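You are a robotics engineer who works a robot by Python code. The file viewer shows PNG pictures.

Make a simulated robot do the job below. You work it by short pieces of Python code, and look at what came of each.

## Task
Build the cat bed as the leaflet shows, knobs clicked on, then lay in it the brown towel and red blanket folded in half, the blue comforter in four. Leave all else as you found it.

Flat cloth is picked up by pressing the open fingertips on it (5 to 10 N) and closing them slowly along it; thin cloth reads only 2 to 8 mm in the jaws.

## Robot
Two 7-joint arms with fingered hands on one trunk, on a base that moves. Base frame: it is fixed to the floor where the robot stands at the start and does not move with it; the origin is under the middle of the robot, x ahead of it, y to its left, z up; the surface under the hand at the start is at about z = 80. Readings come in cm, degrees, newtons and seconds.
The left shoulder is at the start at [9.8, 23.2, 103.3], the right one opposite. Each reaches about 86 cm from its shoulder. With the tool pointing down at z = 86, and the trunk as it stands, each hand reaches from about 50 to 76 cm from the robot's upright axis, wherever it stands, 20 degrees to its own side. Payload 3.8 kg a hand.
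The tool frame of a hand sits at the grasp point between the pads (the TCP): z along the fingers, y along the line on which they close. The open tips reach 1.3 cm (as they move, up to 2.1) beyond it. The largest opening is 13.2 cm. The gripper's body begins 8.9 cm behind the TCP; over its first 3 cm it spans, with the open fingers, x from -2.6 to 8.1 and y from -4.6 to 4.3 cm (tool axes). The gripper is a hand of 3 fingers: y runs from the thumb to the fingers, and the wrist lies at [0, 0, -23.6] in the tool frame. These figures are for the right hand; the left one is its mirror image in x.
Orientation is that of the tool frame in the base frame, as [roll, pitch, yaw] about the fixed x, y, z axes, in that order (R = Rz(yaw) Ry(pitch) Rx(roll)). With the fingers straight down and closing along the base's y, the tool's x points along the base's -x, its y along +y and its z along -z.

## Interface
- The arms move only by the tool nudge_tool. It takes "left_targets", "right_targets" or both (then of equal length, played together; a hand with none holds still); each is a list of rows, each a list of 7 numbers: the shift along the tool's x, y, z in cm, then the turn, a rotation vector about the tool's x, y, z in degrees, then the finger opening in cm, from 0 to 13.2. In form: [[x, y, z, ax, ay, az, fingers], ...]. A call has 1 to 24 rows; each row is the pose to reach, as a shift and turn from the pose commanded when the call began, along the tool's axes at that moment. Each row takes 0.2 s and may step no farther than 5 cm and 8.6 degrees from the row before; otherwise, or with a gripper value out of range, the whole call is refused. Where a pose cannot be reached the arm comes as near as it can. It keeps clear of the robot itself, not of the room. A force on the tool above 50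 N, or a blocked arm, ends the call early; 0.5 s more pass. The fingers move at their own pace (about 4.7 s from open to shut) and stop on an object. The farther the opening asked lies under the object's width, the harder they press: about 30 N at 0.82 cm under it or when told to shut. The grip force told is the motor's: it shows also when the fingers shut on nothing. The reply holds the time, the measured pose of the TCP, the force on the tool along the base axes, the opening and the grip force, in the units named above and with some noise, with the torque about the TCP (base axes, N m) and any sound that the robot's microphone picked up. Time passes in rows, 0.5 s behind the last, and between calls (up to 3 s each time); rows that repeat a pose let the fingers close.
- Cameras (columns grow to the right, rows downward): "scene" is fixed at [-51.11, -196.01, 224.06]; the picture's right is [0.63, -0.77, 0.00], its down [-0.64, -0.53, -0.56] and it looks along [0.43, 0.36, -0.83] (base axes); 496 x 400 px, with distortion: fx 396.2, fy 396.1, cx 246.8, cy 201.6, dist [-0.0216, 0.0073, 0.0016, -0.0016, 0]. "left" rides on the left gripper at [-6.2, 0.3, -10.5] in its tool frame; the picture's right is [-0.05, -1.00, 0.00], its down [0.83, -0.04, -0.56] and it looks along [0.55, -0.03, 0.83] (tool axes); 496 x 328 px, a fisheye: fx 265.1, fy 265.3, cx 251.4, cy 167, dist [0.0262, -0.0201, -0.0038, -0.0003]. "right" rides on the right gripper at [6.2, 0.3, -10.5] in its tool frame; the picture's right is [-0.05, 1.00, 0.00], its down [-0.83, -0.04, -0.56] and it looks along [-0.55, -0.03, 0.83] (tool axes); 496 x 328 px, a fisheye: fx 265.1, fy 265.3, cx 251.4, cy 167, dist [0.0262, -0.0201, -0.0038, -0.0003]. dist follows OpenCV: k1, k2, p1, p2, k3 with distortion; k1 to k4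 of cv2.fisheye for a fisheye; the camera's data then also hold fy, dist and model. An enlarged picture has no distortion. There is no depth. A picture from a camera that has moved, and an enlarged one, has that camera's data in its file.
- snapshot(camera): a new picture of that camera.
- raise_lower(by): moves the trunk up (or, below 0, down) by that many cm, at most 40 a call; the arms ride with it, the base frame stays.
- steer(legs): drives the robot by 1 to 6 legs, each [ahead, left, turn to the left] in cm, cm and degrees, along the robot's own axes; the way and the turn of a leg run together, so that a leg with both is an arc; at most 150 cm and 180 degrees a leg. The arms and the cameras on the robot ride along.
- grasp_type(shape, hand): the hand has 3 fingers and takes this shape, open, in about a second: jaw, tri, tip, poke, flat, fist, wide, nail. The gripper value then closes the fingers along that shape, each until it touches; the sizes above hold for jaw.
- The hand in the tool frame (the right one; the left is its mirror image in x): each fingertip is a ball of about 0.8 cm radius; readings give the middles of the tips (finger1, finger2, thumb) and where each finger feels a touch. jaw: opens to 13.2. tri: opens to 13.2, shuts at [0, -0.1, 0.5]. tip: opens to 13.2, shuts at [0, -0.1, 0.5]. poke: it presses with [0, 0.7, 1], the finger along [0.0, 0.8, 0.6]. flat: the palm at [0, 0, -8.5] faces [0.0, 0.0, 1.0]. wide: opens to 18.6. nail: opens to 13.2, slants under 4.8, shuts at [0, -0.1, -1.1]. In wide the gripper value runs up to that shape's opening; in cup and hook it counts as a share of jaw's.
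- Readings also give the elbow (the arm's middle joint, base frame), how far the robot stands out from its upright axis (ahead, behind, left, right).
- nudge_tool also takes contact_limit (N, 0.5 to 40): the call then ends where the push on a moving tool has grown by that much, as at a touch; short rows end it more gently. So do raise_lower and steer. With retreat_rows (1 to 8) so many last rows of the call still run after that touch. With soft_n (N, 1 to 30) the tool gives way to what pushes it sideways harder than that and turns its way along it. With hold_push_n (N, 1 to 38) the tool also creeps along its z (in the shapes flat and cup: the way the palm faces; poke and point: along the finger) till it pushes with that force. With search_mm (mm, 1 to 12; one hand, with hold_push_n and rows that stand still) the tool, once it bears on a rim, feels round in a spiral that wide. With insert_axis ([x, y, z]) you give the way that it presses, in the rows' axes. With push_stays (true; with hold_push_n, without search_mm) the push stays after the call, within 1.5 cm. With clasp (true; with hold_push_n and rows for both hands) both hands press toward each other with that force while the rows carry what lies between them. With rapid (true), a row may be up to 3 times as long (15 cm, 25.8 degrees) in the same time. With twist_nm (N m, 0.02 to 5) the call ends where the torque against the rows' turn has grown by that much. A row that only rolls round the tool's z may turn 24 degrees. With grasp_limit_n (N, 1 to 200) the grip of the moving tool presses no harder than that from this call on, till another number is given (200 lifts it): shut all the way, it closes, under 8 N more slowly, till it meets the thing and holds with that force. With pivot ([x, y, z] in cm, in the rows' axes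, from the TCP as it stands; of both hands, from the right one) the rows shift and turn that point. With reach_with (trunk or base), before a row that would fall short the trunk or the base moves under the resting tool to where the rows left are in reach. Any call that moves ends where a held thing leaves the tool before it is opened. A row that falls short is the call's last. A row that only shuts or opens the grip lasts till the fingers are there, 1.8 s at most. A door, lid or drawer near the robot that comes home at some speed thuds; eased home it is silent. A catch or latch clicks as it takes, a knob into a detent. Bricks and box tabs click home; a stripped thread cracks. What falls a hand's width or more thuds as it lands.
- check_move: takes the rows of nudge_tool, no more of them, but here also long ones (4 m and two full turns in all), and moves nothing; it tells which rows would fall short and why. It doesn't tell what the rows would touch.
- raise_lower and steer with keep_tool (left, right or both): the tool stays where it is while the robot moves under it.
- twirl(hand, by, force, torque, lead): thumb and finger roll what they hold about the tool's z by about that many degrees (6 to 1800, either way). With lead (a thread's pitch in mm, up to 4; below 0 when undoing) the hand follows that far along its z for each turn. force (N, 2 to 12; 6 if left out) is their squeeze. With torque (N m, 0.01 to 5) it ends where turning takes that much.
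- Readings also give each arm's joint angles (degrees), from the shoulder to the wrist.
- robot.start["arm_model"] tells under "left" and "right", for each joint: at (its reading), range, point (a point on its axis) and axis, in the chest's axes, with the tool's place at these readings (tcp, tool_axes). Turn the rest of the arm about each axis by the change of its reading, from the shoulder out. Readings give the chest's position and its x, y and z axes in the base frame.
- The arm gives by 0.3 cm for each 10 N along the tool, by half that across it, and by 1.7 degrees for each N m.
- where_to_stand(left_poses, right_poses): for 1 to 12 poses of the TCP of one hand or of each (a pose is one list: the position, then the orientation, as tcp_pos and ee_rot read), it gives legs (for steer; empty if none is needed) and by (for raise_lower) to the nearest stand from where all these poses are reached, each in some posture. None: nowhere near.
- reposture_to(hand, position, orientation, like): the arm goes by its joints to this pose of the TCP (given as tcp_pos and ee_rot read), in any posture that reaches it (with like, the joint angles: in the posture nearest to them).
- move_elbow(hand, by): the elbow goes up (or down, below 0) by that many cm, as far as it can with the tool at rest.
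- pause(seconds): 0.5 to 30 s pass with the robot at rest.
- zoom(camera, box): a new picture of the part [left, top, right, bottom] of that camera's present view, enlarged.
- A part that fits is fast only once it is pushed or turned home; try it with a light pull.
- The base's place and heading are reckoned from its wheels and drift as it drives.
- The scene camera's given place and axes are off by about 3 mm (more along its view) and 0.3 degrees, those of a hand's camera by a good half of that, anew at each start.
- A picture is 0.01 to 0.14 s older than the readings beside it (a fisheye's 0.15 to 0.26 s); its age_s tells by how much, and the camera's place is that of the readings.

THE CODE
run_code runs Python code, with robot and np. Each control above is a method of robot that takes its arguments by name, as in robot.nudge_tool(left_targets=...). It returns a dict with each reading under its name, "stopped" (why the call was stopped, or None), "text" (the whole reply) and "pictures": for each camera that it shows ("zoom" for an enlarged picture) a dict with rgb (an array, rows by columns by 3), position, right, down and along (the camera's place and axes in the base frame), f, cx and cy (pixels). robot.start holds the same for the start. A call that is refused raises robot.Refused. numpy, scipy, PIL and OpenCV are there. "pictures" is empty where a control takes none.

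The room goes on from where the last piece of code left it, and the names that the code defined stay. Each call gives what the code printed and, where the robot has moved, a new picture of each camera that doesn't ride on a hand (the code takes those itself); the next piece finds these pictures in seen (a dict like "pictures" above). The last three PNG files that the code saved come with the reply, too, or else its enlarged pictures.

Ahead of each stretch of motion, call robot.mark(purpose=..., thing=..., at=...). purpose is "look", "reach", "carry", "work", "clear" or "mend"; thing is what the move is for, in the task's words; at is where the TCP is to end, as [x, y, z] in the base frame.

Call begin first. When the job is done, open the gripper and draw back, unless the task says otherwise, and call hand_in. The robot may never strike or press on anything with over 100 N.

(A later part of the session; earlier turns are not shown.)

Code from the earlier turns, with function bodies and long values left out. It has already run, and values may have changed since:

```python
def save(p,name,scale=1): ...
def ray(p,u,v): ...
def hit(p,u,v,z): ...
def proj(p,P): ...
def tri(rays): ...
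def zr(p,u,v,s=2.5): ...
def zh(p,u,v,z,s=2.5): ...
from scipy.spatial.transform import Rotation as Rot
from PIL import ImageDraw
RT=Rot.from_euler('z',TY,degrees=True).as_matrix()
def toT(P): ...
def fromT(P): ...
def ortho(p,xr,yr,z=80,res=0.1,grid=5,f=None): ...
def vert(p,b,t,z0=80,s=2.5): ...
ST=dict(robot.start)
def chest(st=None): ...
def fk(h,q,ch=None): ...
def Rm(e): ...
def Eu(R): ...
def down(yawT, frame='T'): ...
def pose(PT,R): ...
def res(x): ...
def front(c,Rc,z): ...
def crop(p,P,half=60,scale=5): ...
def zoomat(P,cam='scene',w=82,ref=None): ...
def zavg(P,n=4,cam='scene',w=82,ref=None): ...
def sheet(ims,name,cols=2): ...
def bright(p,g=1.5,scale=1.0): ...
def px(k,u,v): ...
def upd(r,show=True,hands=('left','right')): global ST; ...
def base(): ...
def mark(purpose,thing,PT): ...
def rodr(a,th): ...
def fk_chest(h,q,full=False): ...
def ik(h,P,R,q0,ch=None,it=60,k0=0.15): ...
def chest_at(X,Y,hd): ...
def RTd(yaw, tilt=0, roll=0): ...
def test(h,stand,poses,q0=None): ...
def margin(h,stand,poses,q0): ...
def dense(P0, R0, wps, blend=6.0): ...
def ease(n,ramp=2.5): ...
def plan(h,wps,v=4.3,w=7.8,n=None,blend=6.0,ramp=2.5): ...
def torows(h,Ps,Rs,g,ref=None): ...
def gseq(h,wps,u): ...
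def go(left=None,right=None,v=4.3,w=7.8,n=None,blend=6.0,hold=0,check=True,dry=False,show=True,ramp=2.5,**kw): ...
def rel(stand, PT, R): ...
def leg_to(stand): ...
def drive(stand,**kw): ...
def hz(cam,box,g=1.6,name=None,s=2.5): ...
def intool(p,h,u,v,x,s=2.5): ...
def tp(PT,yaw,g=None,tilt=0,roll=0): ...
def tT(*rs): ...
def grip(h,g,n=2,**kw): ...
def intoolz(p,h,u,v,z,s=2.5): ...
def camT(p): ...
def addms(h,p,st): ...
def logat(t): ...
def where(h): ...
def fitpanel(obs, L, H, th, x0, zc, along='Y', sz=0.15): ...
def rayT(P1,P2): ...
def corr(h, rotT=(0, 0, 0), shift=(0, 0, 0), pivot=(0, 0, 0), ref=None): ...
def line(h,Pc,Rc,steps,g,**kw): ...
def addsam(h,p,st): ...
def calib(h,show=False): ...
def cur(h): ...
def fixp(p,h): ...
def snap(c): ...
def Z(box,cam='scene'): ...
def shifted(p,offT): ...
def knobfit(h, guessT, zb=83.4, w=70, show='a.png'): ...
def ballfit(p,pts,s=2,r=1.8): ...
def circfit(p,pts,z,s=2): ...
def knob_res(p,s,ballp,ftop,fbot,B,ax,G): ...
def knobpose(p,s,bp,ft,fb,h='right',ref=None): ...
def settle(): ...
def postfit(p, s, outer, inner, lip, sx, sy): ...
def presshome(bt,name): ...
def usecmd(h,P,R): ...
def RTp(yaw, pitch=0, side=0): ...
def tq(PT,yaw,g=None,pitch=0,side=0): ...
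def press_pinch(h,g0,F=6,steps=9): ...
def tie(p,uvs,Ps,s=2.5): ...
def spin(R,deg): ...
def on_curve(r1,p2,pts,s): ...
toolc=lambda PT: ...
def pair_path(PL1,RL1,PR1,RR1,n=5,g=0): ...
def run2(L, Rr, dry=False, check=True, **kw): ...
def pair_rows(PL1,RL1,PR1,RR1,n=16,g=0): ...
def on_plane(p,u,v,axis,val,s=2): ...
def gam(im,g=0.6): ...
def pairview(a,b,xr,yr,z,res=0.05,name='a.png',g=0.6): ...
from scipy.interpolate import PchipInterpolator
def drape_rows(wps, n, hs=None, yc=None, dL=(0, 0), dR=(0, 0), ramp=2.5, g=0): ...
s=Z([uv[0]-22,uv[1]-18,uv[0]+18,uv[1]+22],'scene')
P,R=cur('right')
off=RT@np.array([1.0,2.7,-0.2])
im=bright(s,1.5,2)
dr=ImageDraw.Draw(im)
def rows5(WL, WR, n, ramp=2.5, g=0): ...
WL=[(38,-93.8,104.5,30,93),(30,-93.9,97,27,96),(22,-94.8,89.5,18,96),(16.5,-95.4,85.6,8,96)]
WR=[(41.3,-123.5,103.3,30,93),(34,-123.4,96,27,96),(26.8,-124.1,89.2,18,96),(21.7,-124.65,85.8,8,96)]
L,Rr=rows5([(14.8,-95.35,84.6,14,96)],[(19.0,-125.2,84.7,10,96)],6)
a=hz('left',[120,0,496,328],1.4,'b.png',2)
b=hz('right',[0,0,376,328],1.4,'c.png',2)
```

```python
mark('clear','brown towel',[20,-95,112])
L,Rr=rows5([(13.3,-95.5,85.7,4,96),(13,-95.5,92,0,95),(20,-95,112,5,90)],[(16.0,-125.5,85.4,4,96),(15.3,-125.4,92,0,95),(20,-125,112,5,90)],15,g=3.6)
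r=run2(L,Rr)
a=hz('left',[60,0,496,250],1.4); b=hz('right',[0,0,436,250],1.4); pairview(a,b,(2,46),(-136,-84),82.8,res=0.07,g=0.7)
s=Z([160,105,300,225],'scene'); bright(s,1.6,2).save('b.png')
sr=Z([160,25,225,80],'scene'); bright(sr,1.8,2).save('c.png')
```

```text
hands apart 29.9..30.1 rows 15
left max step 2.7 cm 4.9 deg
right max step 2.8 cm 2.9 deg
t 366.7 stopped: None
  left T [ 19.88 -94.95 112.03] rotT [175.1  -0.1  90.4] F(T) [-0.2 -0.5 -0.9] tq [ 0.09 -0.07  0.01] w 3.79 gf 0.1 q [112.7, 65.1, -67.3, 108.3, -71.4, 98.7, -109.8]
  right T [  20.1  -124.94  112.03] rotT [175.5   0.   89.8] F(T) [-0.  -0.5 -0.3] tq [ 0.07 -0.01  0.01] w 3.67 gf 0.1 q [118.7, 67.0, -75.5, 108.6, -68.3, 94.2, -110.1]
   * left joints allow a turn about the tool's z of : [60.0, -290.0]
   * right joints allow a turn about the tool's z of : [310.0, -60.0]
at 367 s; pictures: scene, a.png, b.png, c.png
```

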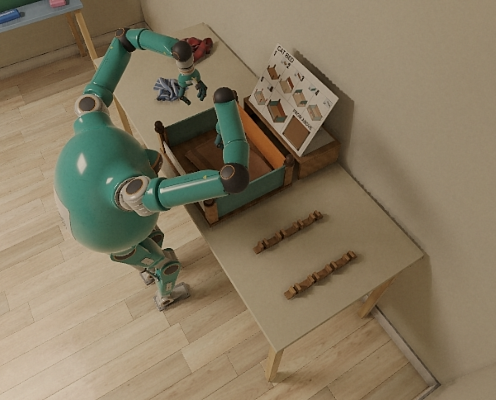

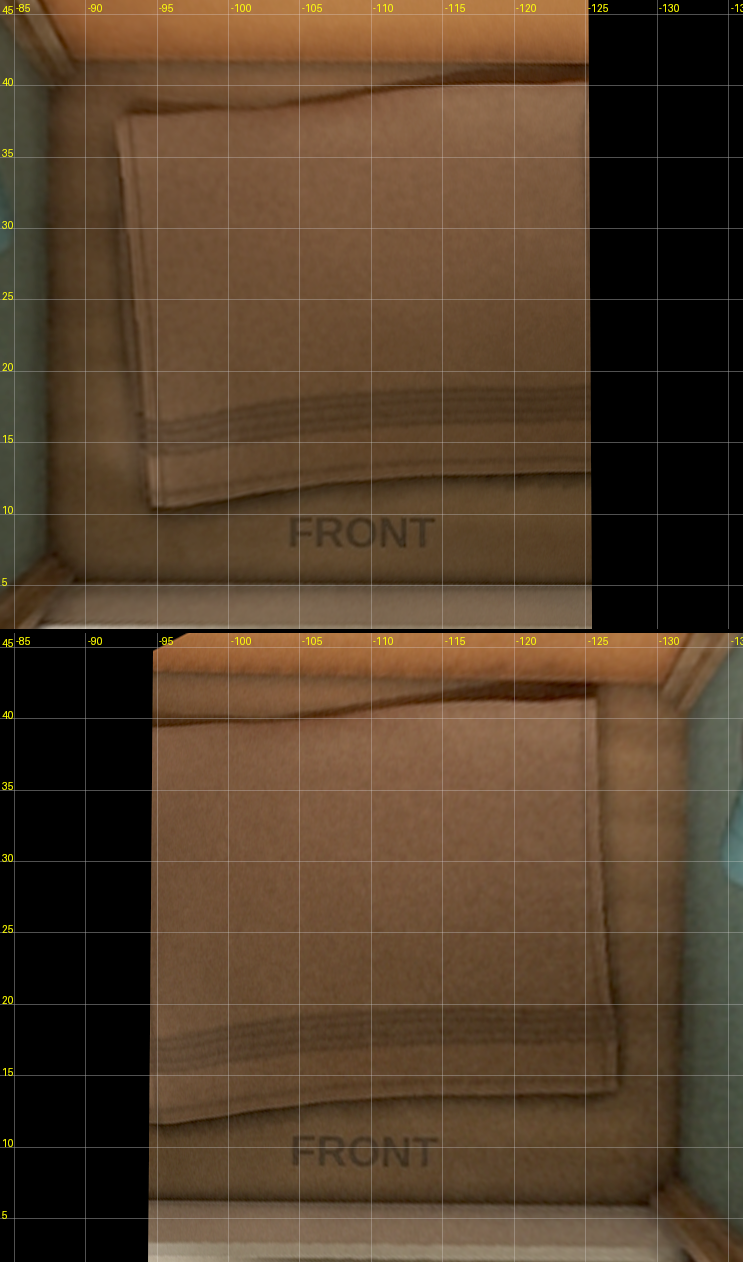

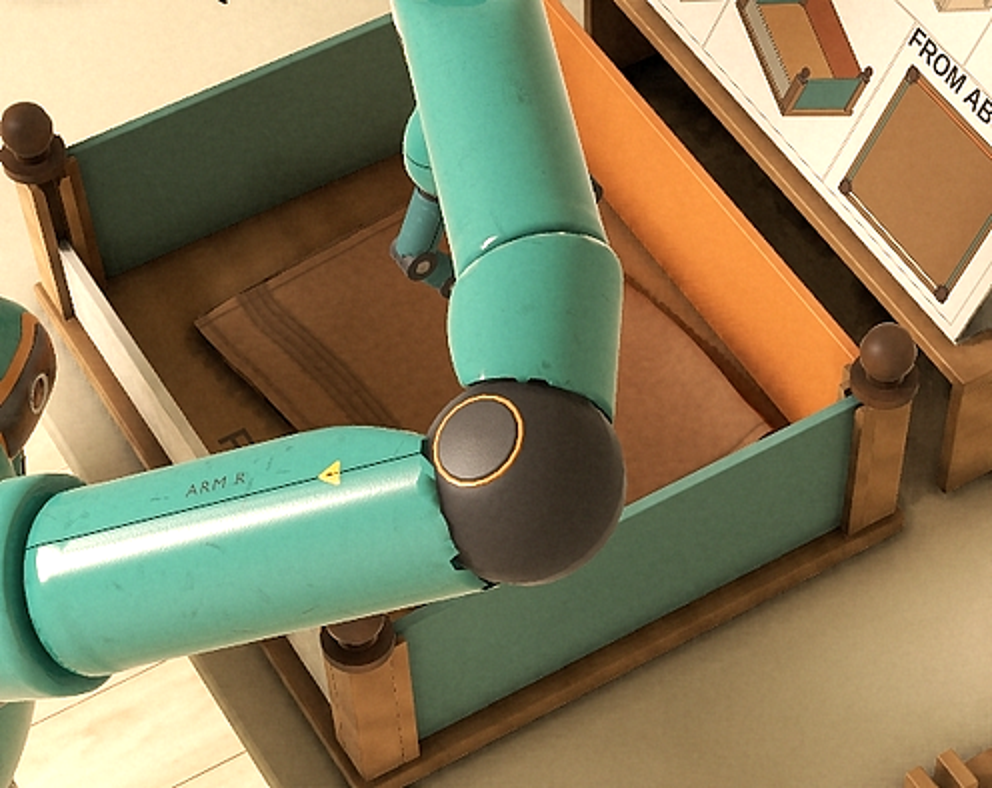

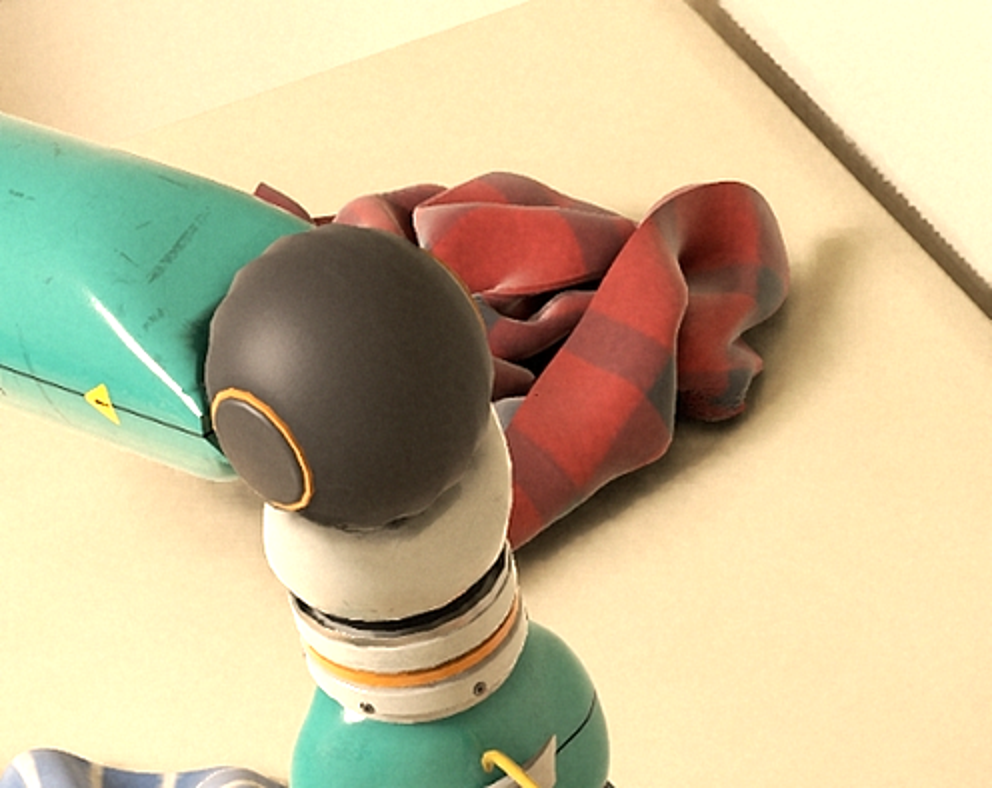

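```python
mark('reach','red blanket',[22,-14,112])
r=drive((-21,-29,0))
where('left');where('right')
sr=Z([160,25,225,80],'scene'); bright(sr,1.8,2).save('c.png')
pl=snap('left'); pr=snap('right'); bright(pl,1.3,2).save('a.png'); bright(pr,1.3,2).save('b.png')
```

```text
leg [2.3, 81.2, -0.9]
t 374.2 stopped: None
  left T [ 20.91 -15.09 112.  ] rotT [175.1  -0.1  90.8] F(T) [-0.6 -0.5 -0.7] tq [ 0.08 -0.11  0.01] w 3.79 gf 0.0 q [112.7, 65.1, -67.3, 108.3, -71.4, 98.6, -109.8]
  right T [ 21.33 -45.1  111.99] rotT [175.5   0.   90.2] F(T) [-0.2 -0.6 -0.2] tq [ 0.09 -0.03  0.01] w 3.67 gf 0.1 q [118.6, 67.1, -75.5, 108.7, -68.4, 94.2, -110.1]
base (array([-21.58, -30.97]), 1.3000000000000007)
left T [ 20.92 -15.1  112.01] rotT [175.05  -0.1   90.76]
right T [ 21.33 -45.1  112.  ] rotT [175.48  -0.05  90.2 ]
at 374 s; pictures: scene, c.png, a.png, b.png
```

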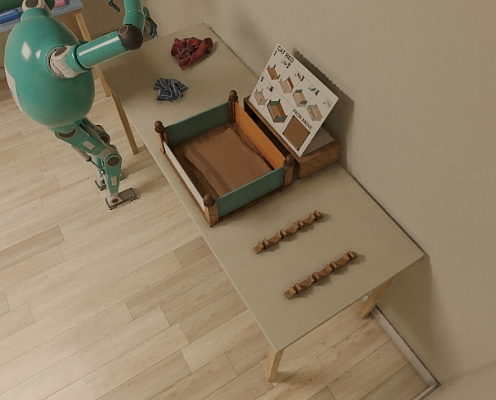

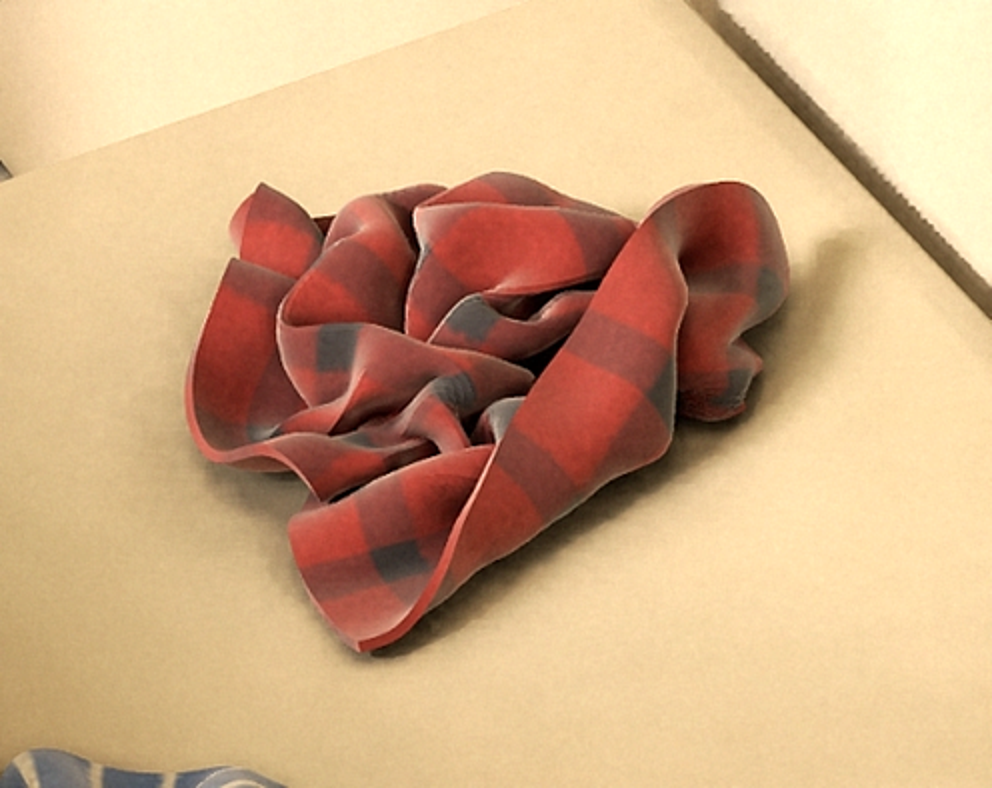

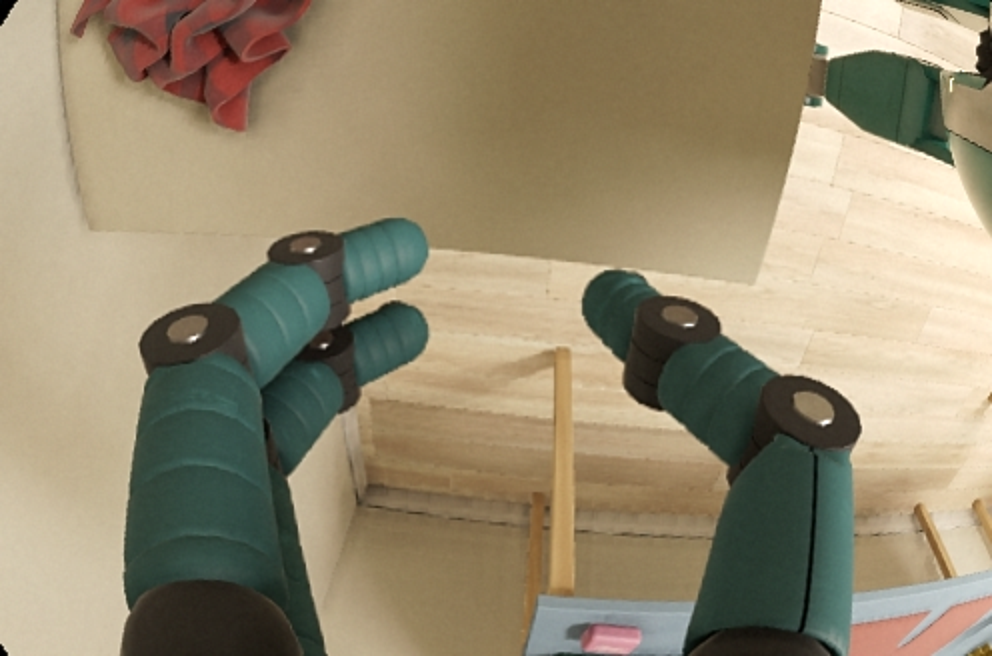

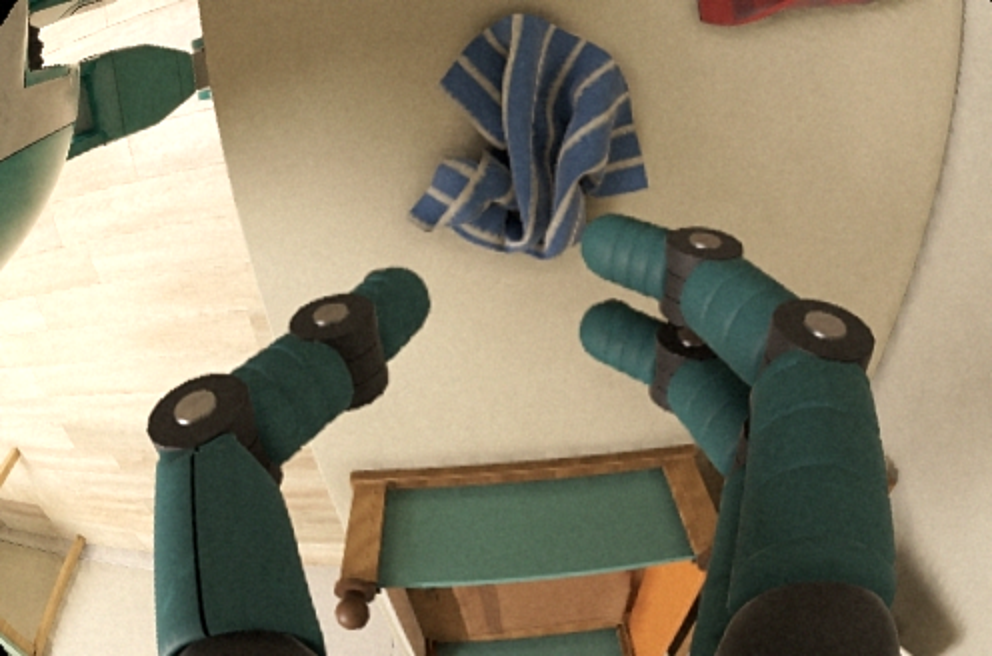

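```python
ra=hz('left',[20,0,190,40],1.5,'a.png',2)
rb=hz('right',[310,0,496,10],1.5,'b.png',2)
A=gam(ortho(ra,(34,72),(-44,-4),82.5,0.05),0.7); A.save('c.png')
```

```text
at 374 s; pictures: a.png, b.png, c.png
```

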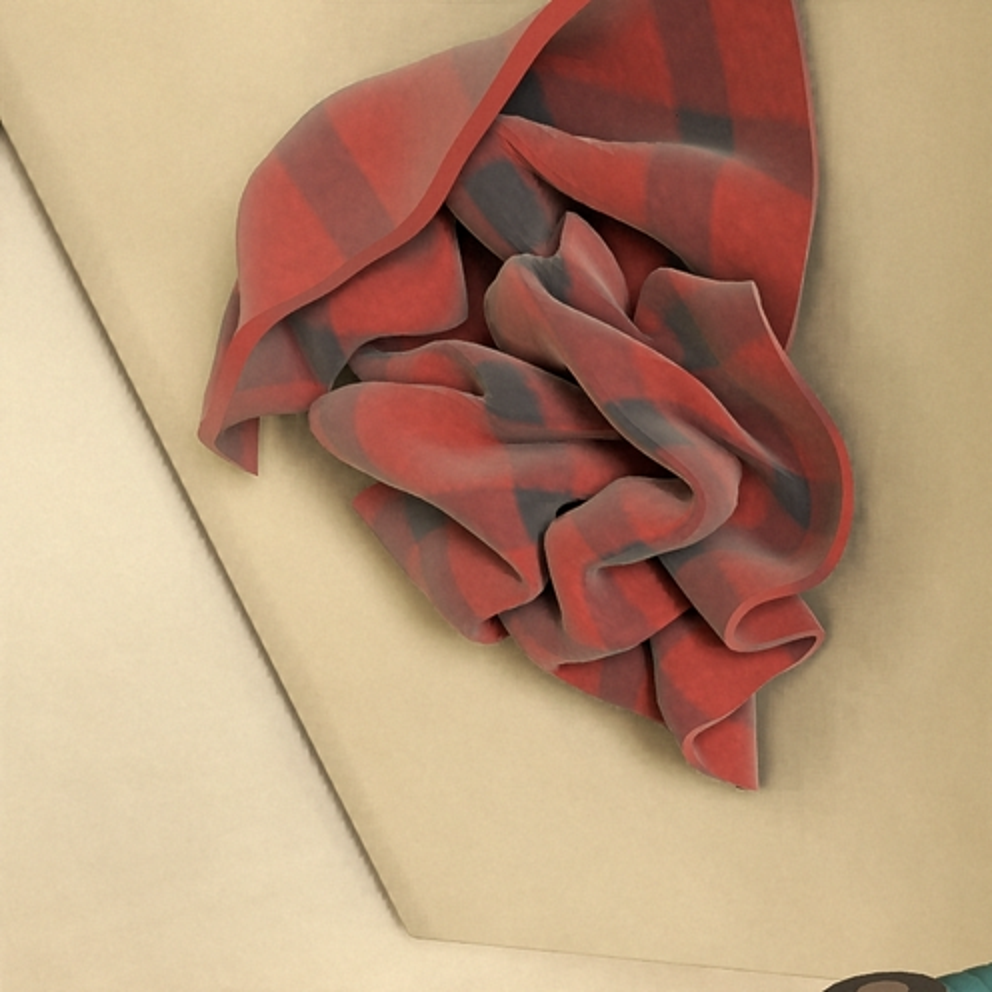

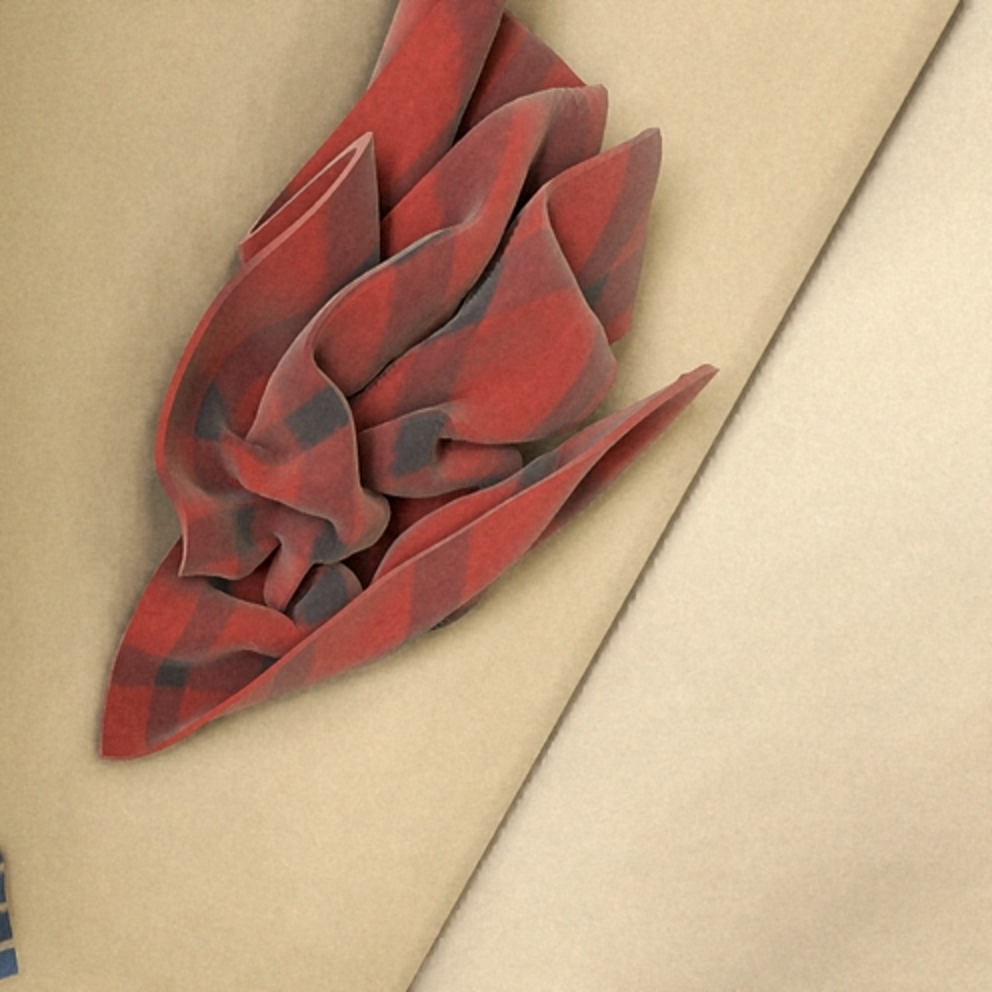

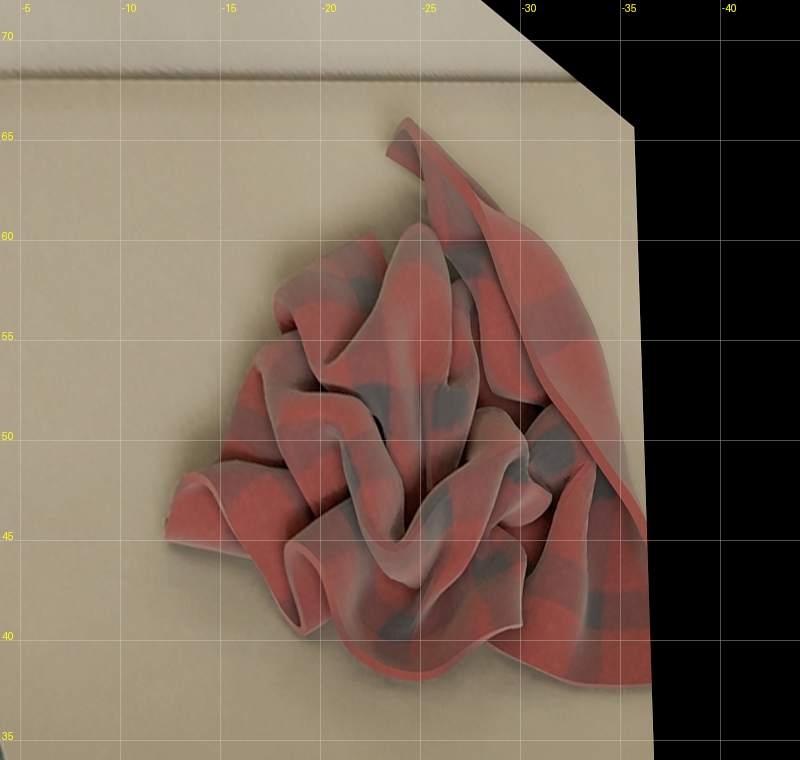

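```python
print('C1 right',toT(zh(rb,103,757,80.9,2)),' scene',toT(zh(sr,362,645,80.5,2)))
print('fold tip',tT(zr(ra,753,283,2),zr(rb,181,574,2)),'scene',toT(zh(sr,320,500,85,2)))
print('table corner left',toT(zh(ra,412,937,80.35,2)))
sc=Z([150,10,230,90],'scene'); bright(sc,1.5,2).save('a.png')
print('C2?',tT(zr(ra,257,474,2),zr(rb,712,366,2)),tT(zr(ra,200,435,2),zr(rb,716,370,2)))
hemR=[(103,757),(150,748),(220,710),(300,645),(360,597),(420,550),(500,510),(560,478),(600,447),(660,405),(716,370)]
for uv in [(565,5),(520,65),(470,140),(425,205),(380,250),(320,290),(260,320),(230,370),(210,420)]: print('hem',uv,on_curve(zr(ra,*uv,2),rb,hemR,2))
ra2=hz('left',[25,0,75,30],1.6,'b.png',2)
rb2=hz('right',[440,0,490,4],1.6,'c.png',2)
```

```text
C1 right [ 40.   -38.67  80.9 ]  scene [ 39.75 -34.15  80.5 ]
fold tip (array([ 41.75, -30.29,  81.8 ]), [0.57, 0.57]) scene [ 40.21 -30.83  85.  ]
table corner left [70.47 -1.43 80.35]
C2? (array([ 67.12, -23.54,  81.51]), [1.22, 1.22]) (array([ 65.72, -24.45,  83.68]), [0.68, 0.68])
hem (565, 5) (array([ 46.6 , -36.86,  80.78]), 0.01, array([206., 718.]))
hem (520, 65) (array([ 48.83, -35.51,  80.71]), 0.01, array([245., 690.]))
hem (470, 140) (array([ 51.28, -33.59,  81.03]), 0.0, array([297., 647.]))
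hem (425, 205) (array([ 53.62, -31.82,  81.29]), 0.01, array([350., 605.]))
hem (380, 250) (array([ 55.19, -30.32,  82.31]), 0.0, array([403., 563.]))
hem (320, 290) (array([ 57.89, -29.06,  82.65]), 0.02, array([467., 527.]))
hem (260, 320) (array([ 60.41, -28.02,  83.16]), 0.0, array([533., 492.]))
hem (230, 370) (array([ 63.38, -26.6 ,  82.44]), 0.0, array([588., 457.]))
hem (210, 420) (array([ 66.34, -25.06,  81.52]), 0.0, array([639., 419.]))
at 374 s; pictures: a.png, b.png, c.png
```

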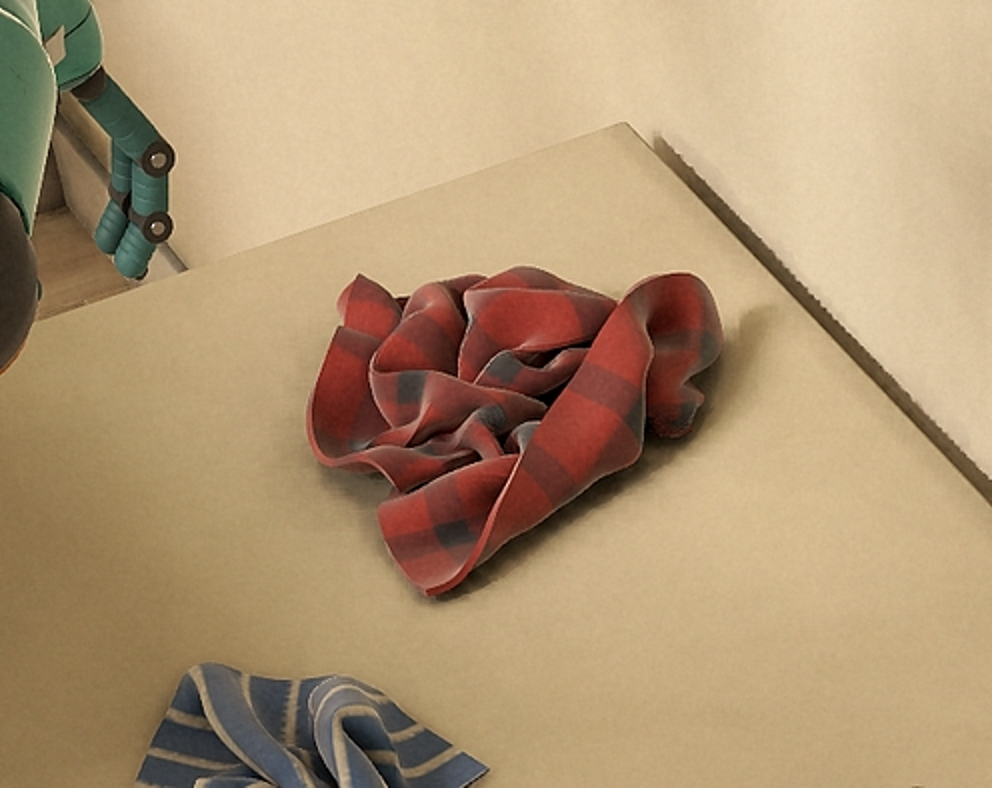

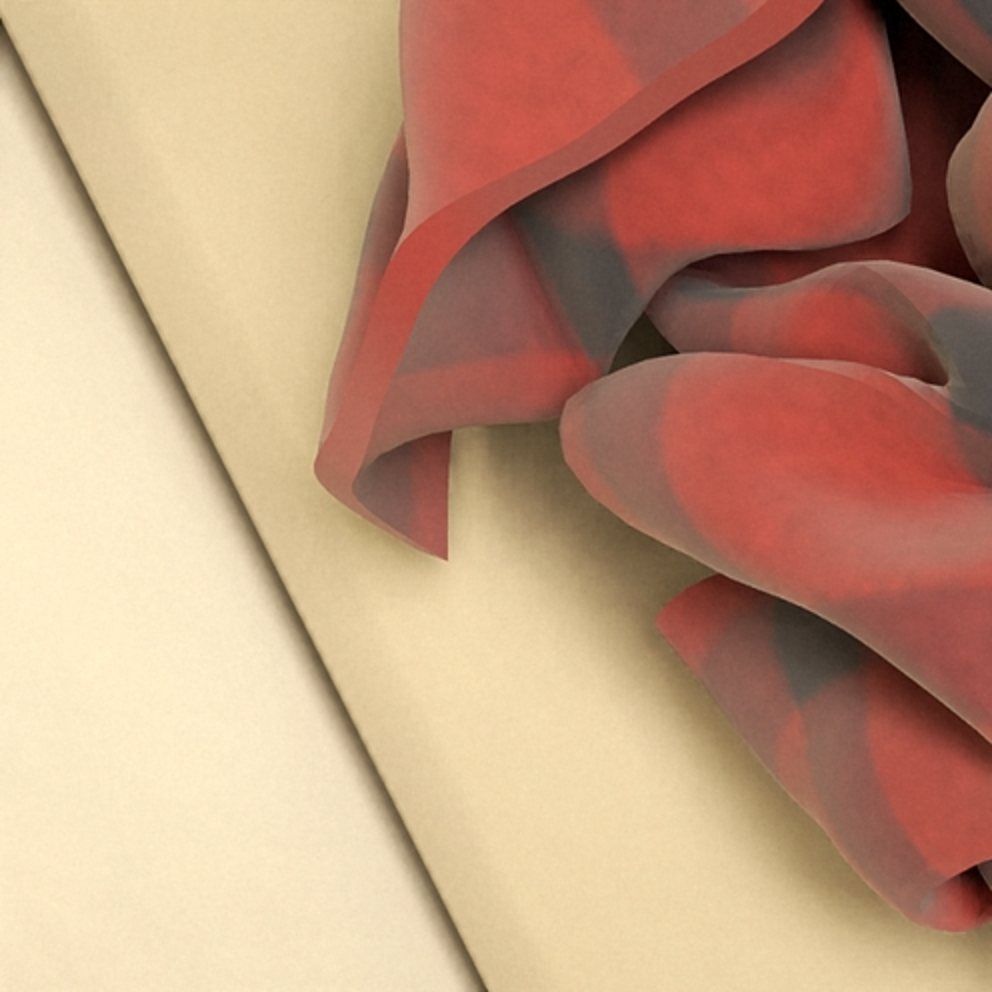

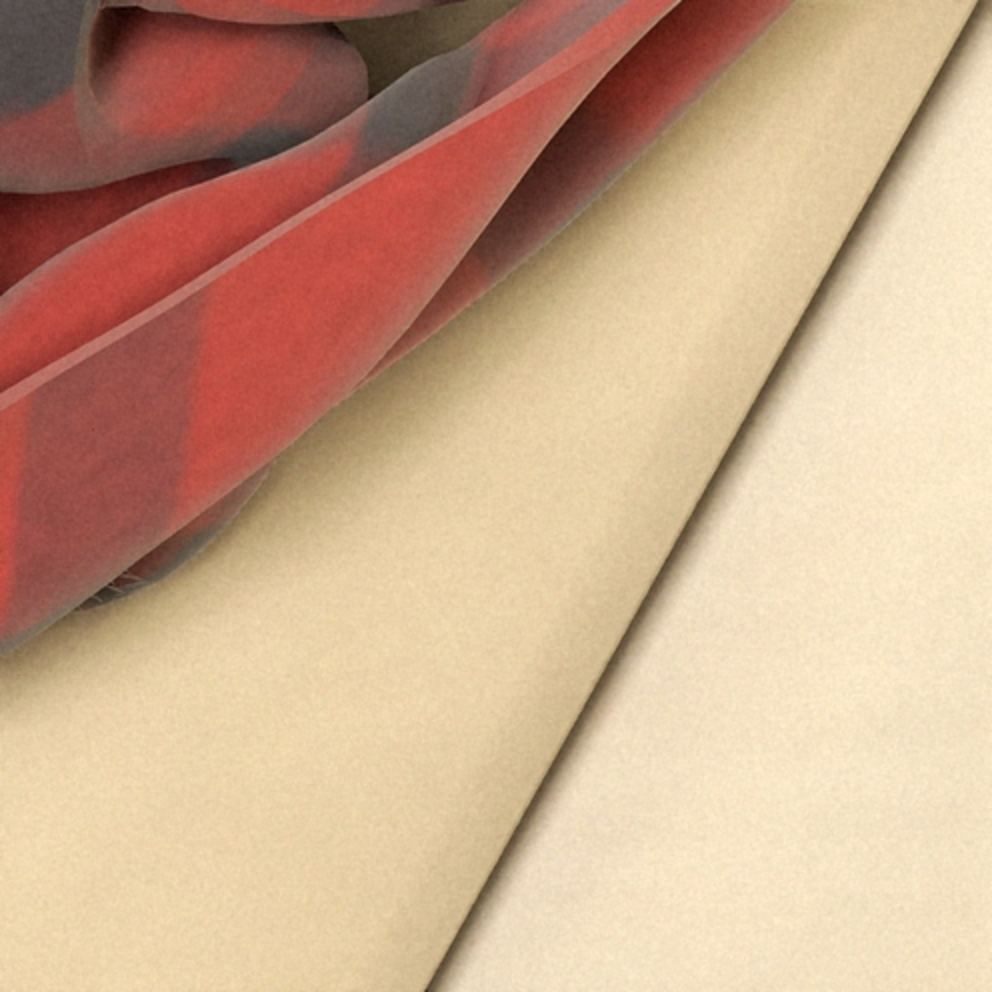

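```python
stand=(-21.58,-30.97,1.3)
test('right',stand,[('hover',[41,-37,90],RTp(5,12)),('at',[42,-37,82],RTp(5,12)),('up',[34,-37,115],RTp(45,35)),('top',[27,-38,152],RTp(90,68))])
mark('reach','red blanket corner',[42,-37,82])
r=go(right=[tq([33,-41,104],40,3.6,10),tq([41,-37,89.5],5,3.6,12)],v=3.5,w=7)
where('right')
b=hz('right',[110,0,390,280],1.5,'a.png',2)
gam(ortho(b,(34,52),(-46,-28),81.2,0.025),0.7).save('b.png')
sr2=Z([170,45,205,75],'scene'); bright(sr2,1.8,2).save('c.png')
```

```text
hover      err 0.00 [103.  34. -91.  65. -89.  70. -40.] elbow [ 16. -58. 119.]
  at         err 0.00 [ 96.  28. -92.  55. -91.  63. -44.] elbow [ 16. -56. 114.]
  up         err 0.00 [129.  54. -88. 102. -95.  77. -57.] elbow [  9. -65. 135.]
  top        err 0.00 [ 152.   54.  -69.   85. -105.   96. -118.] elbow [  1. -63. 145.]
t 377.5 stopped: None
  right T [ 41.05 -36.96  89.49] rotT [178.8 -12.    5.1] F(T) [-0.2 -0.5 -0.2] tq [ 0.07 -0.01  0.03] w 3.67 gf 0.0 q [101.7, 33.6, -89.6, 63.7, -90.0, 69.8, -41.1]
   * right joints allow a turn about the tool's z of : [210.0, -130.0]
right T [ 41.07 -36.96  89.48] rotT [178.78 -11.99   5.12]
at 378 s; pictures: scene, a.png, b.png, c.png
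```

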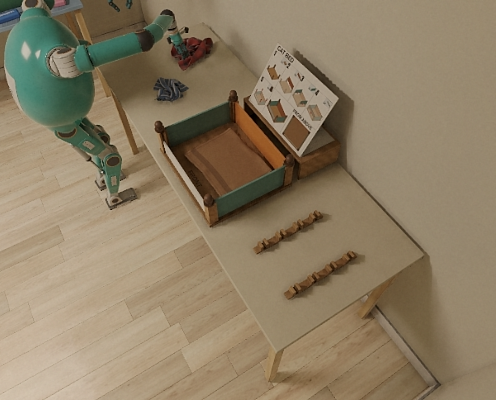

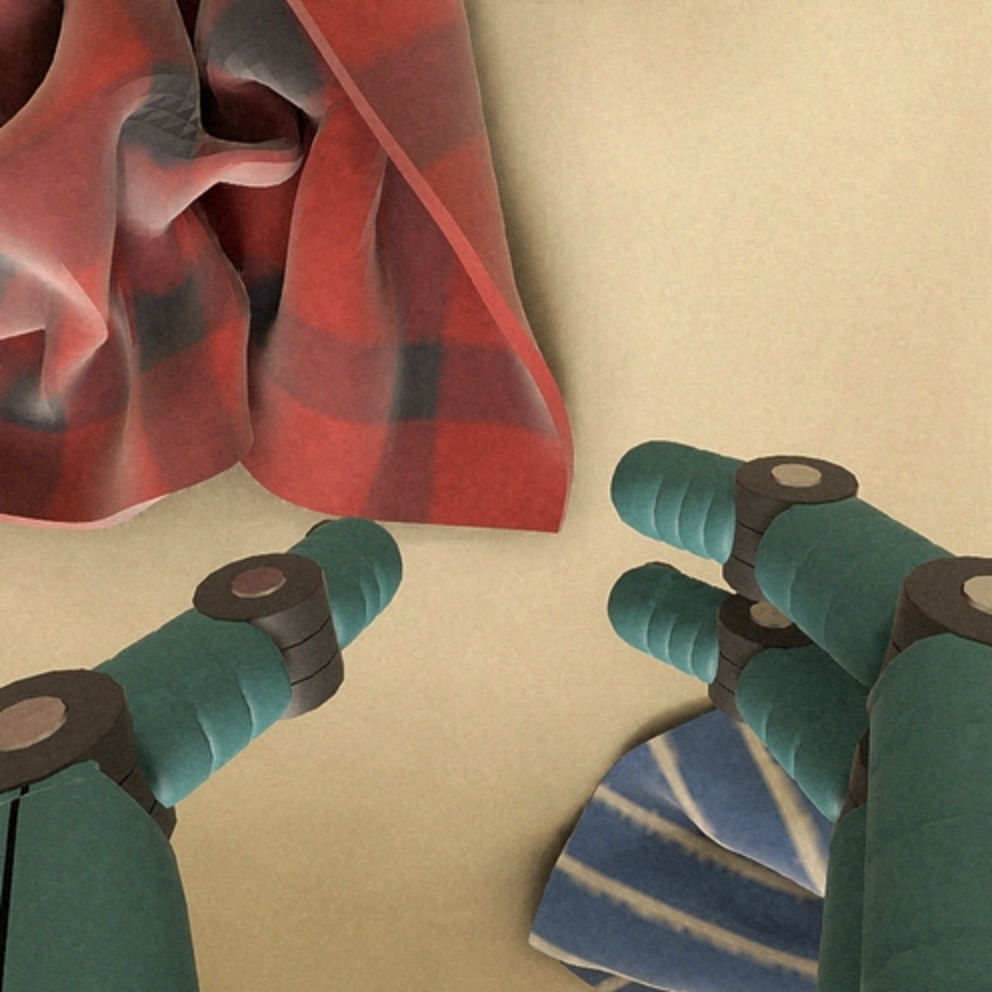

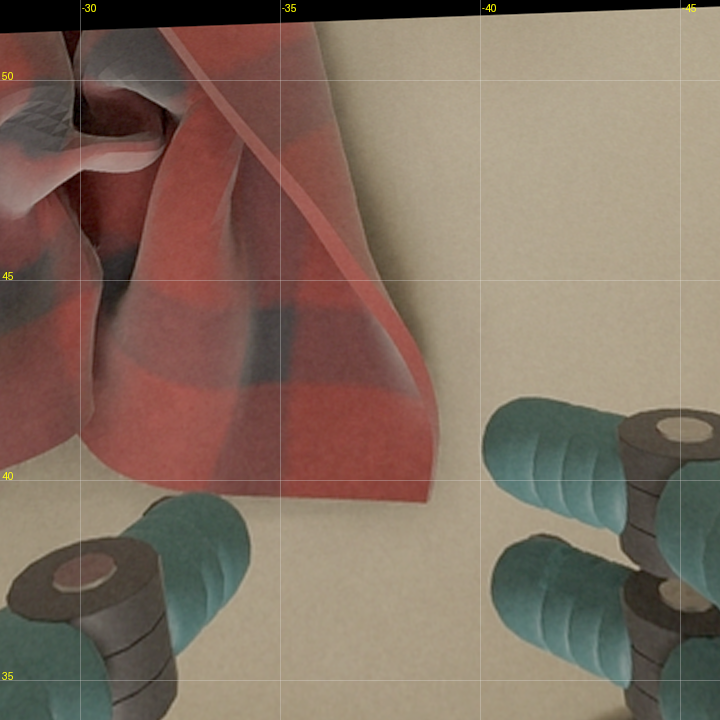

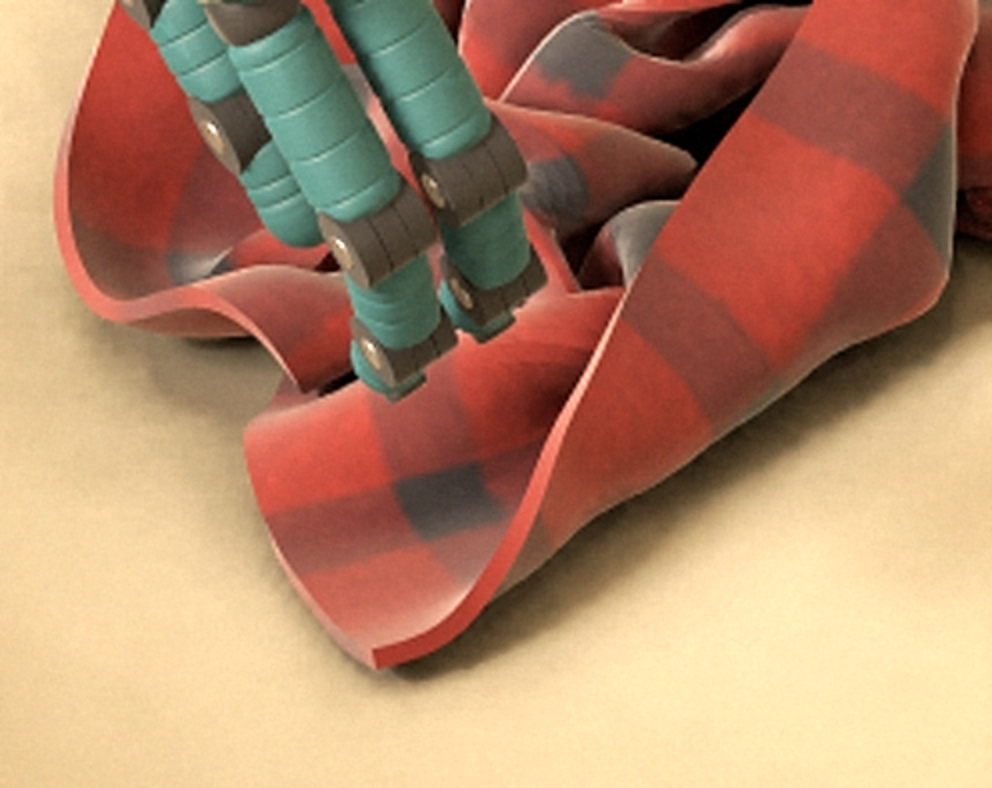

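```python
print('C1',tT(zr(b,558,532,2),zr(rb,102,756,2)))
print('sq',tT(zr(b,437,420,2),zr(rb,156,686,2)))
for uv in [(572,450),(555,390),(520,335),(470,260)]: print(uv,on_curve(zr(b,*uv,2),rb,[(102,757),(125,757),(150,750),(220,710),(300,645),(360,597)],2))
```

```text
C1 (array([ 39.57, -38.62,  81.66]), [0.01, 0.01])
sq (array([ 42.44, -35.21,  81.4 ]), [0.06, 0.06])
(572, 450) (array([ 41.65, -38.85,  80.7 ]), 0.11, array([125., 757.]))
(555, 390) (array([ 42.94, -38.7 ,  76.97]), 0.0, array([118., 757.]))
(520, 335) (array([ 44.63, -37.34,  82.62]), 0.01, array([191., 727.]))
(470, 260) (array([ 46.1 , -36.17,  83.95]), 0.01, array([234., 699.]))
at 378 s; pictures: none, as the robot has not moved
```

```python
Rc=RTp(3,8,5)
r=go(right=[(fromT([41.8,-38.2,85]),Rc,3.6),(fromT([41.8,-38.2,83.2]),Rc,3.6)],v=2,w=4,show=False)
r=line('right',fromT([41.8,-38.2,83.2]),Rc,[-0.4,-0.8,-1.2,-1.5,-1.8,-2.1],3.6,contact_limit=3)
b=hz('right',[150,50,350,250],1.5,'a.png',2)
```

```text
t 380.6 stopped: stopped in row 5 (right hand): the force on the tool changed by as much as was asked; the commanded pose now lies on the row's line, as far along as the tool got
  right T [ 41.74 -38.16  82.01] rotT [-175.3   -8.2    2.2] F(T) [ 0.1 -0.5  1.8] tq [0.04 0.04 0.01] w 3.65 gf 0.1 q [93.0, 30.2, -87.4, 52.6, -86.7, 64.3, -49.5]
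   * right_touch : [None, [-1.56, 2.57, 1.39], None]
   * right joints allow a turn about the tool's z of : [220.0, -120.0]
   * stopped in row 5 (right hand) : the force on the tool changed by as much as was asked; the commanded pose now lies on the row's line, as far along as the tool got
right T [ 41.77 -38.16  82.  ] rotT [-175.31   -8.24    2.2 ]
at 381 s; pictures: scene, a.png
```

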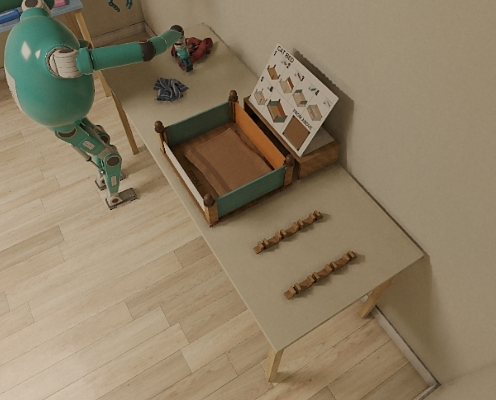

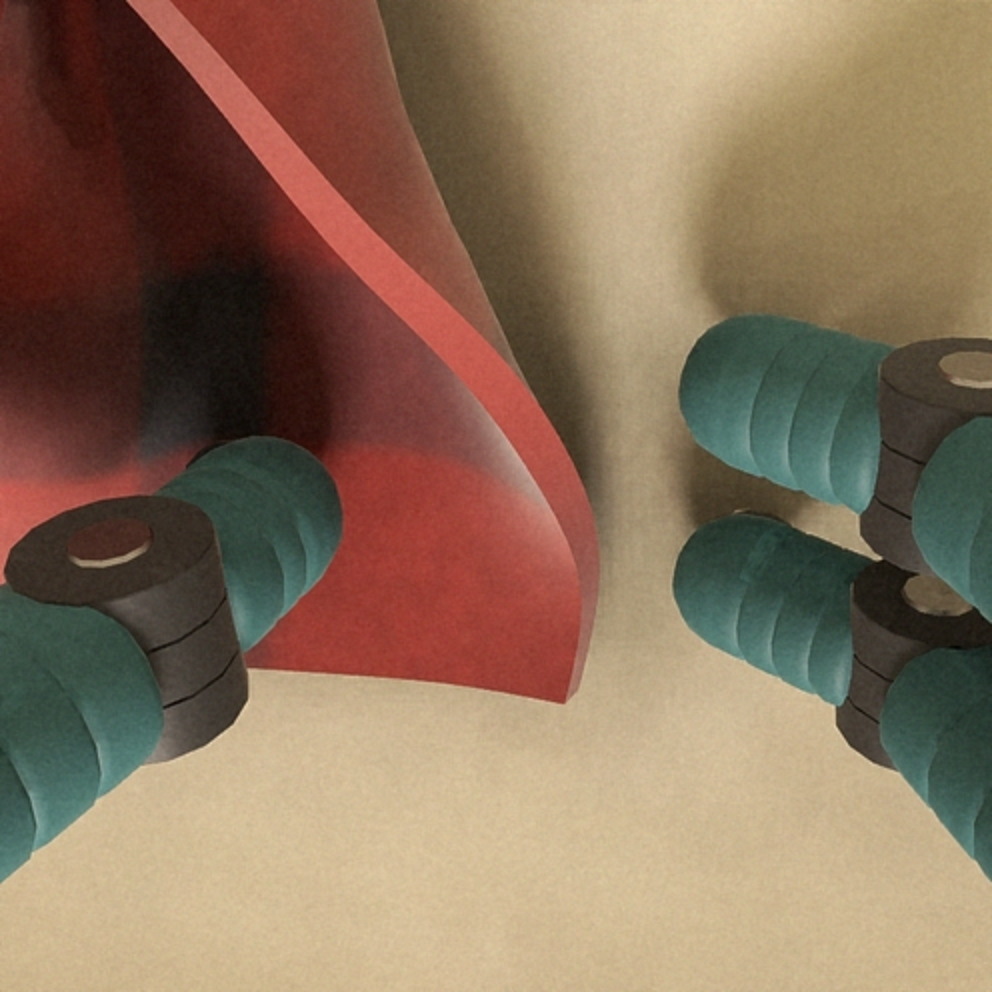

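```python
r=press_pinch('right',3.6,F=4,steps=7)
b=hz('right',[150,50,350,250],1.5,'a.png',2)
sr2=Z([170,45,205,75],'scene'); bright(sr2,1.8,2).save('c.png')
```

```text
t 384.8 stopped: None
  right T [ 41.86 -38.11  81.81] rotT [-175.1   -8.3    2.2] F(T) [0.4 0.1 2.3] tq [0.12 0.03 0.01] w 0.0 gf 30.2 q [92.8, 30.0, -87.3, 52.1, -86.7, 64.0, -49.8]
   * left_mean force : [-0.56, -0.49, -0.75]
   * right_mean force : [-0.74, -0.82, 3.58]
   * right joints allow a turn about the tool's z of : [220.0, -120.0]
[[1.18, 0.4, 0.44], [-1.2, 0.38, 0.46], [0.02, -0.76, 0.34]]
at 385 s; pictures: scene, a.png, c.png
```

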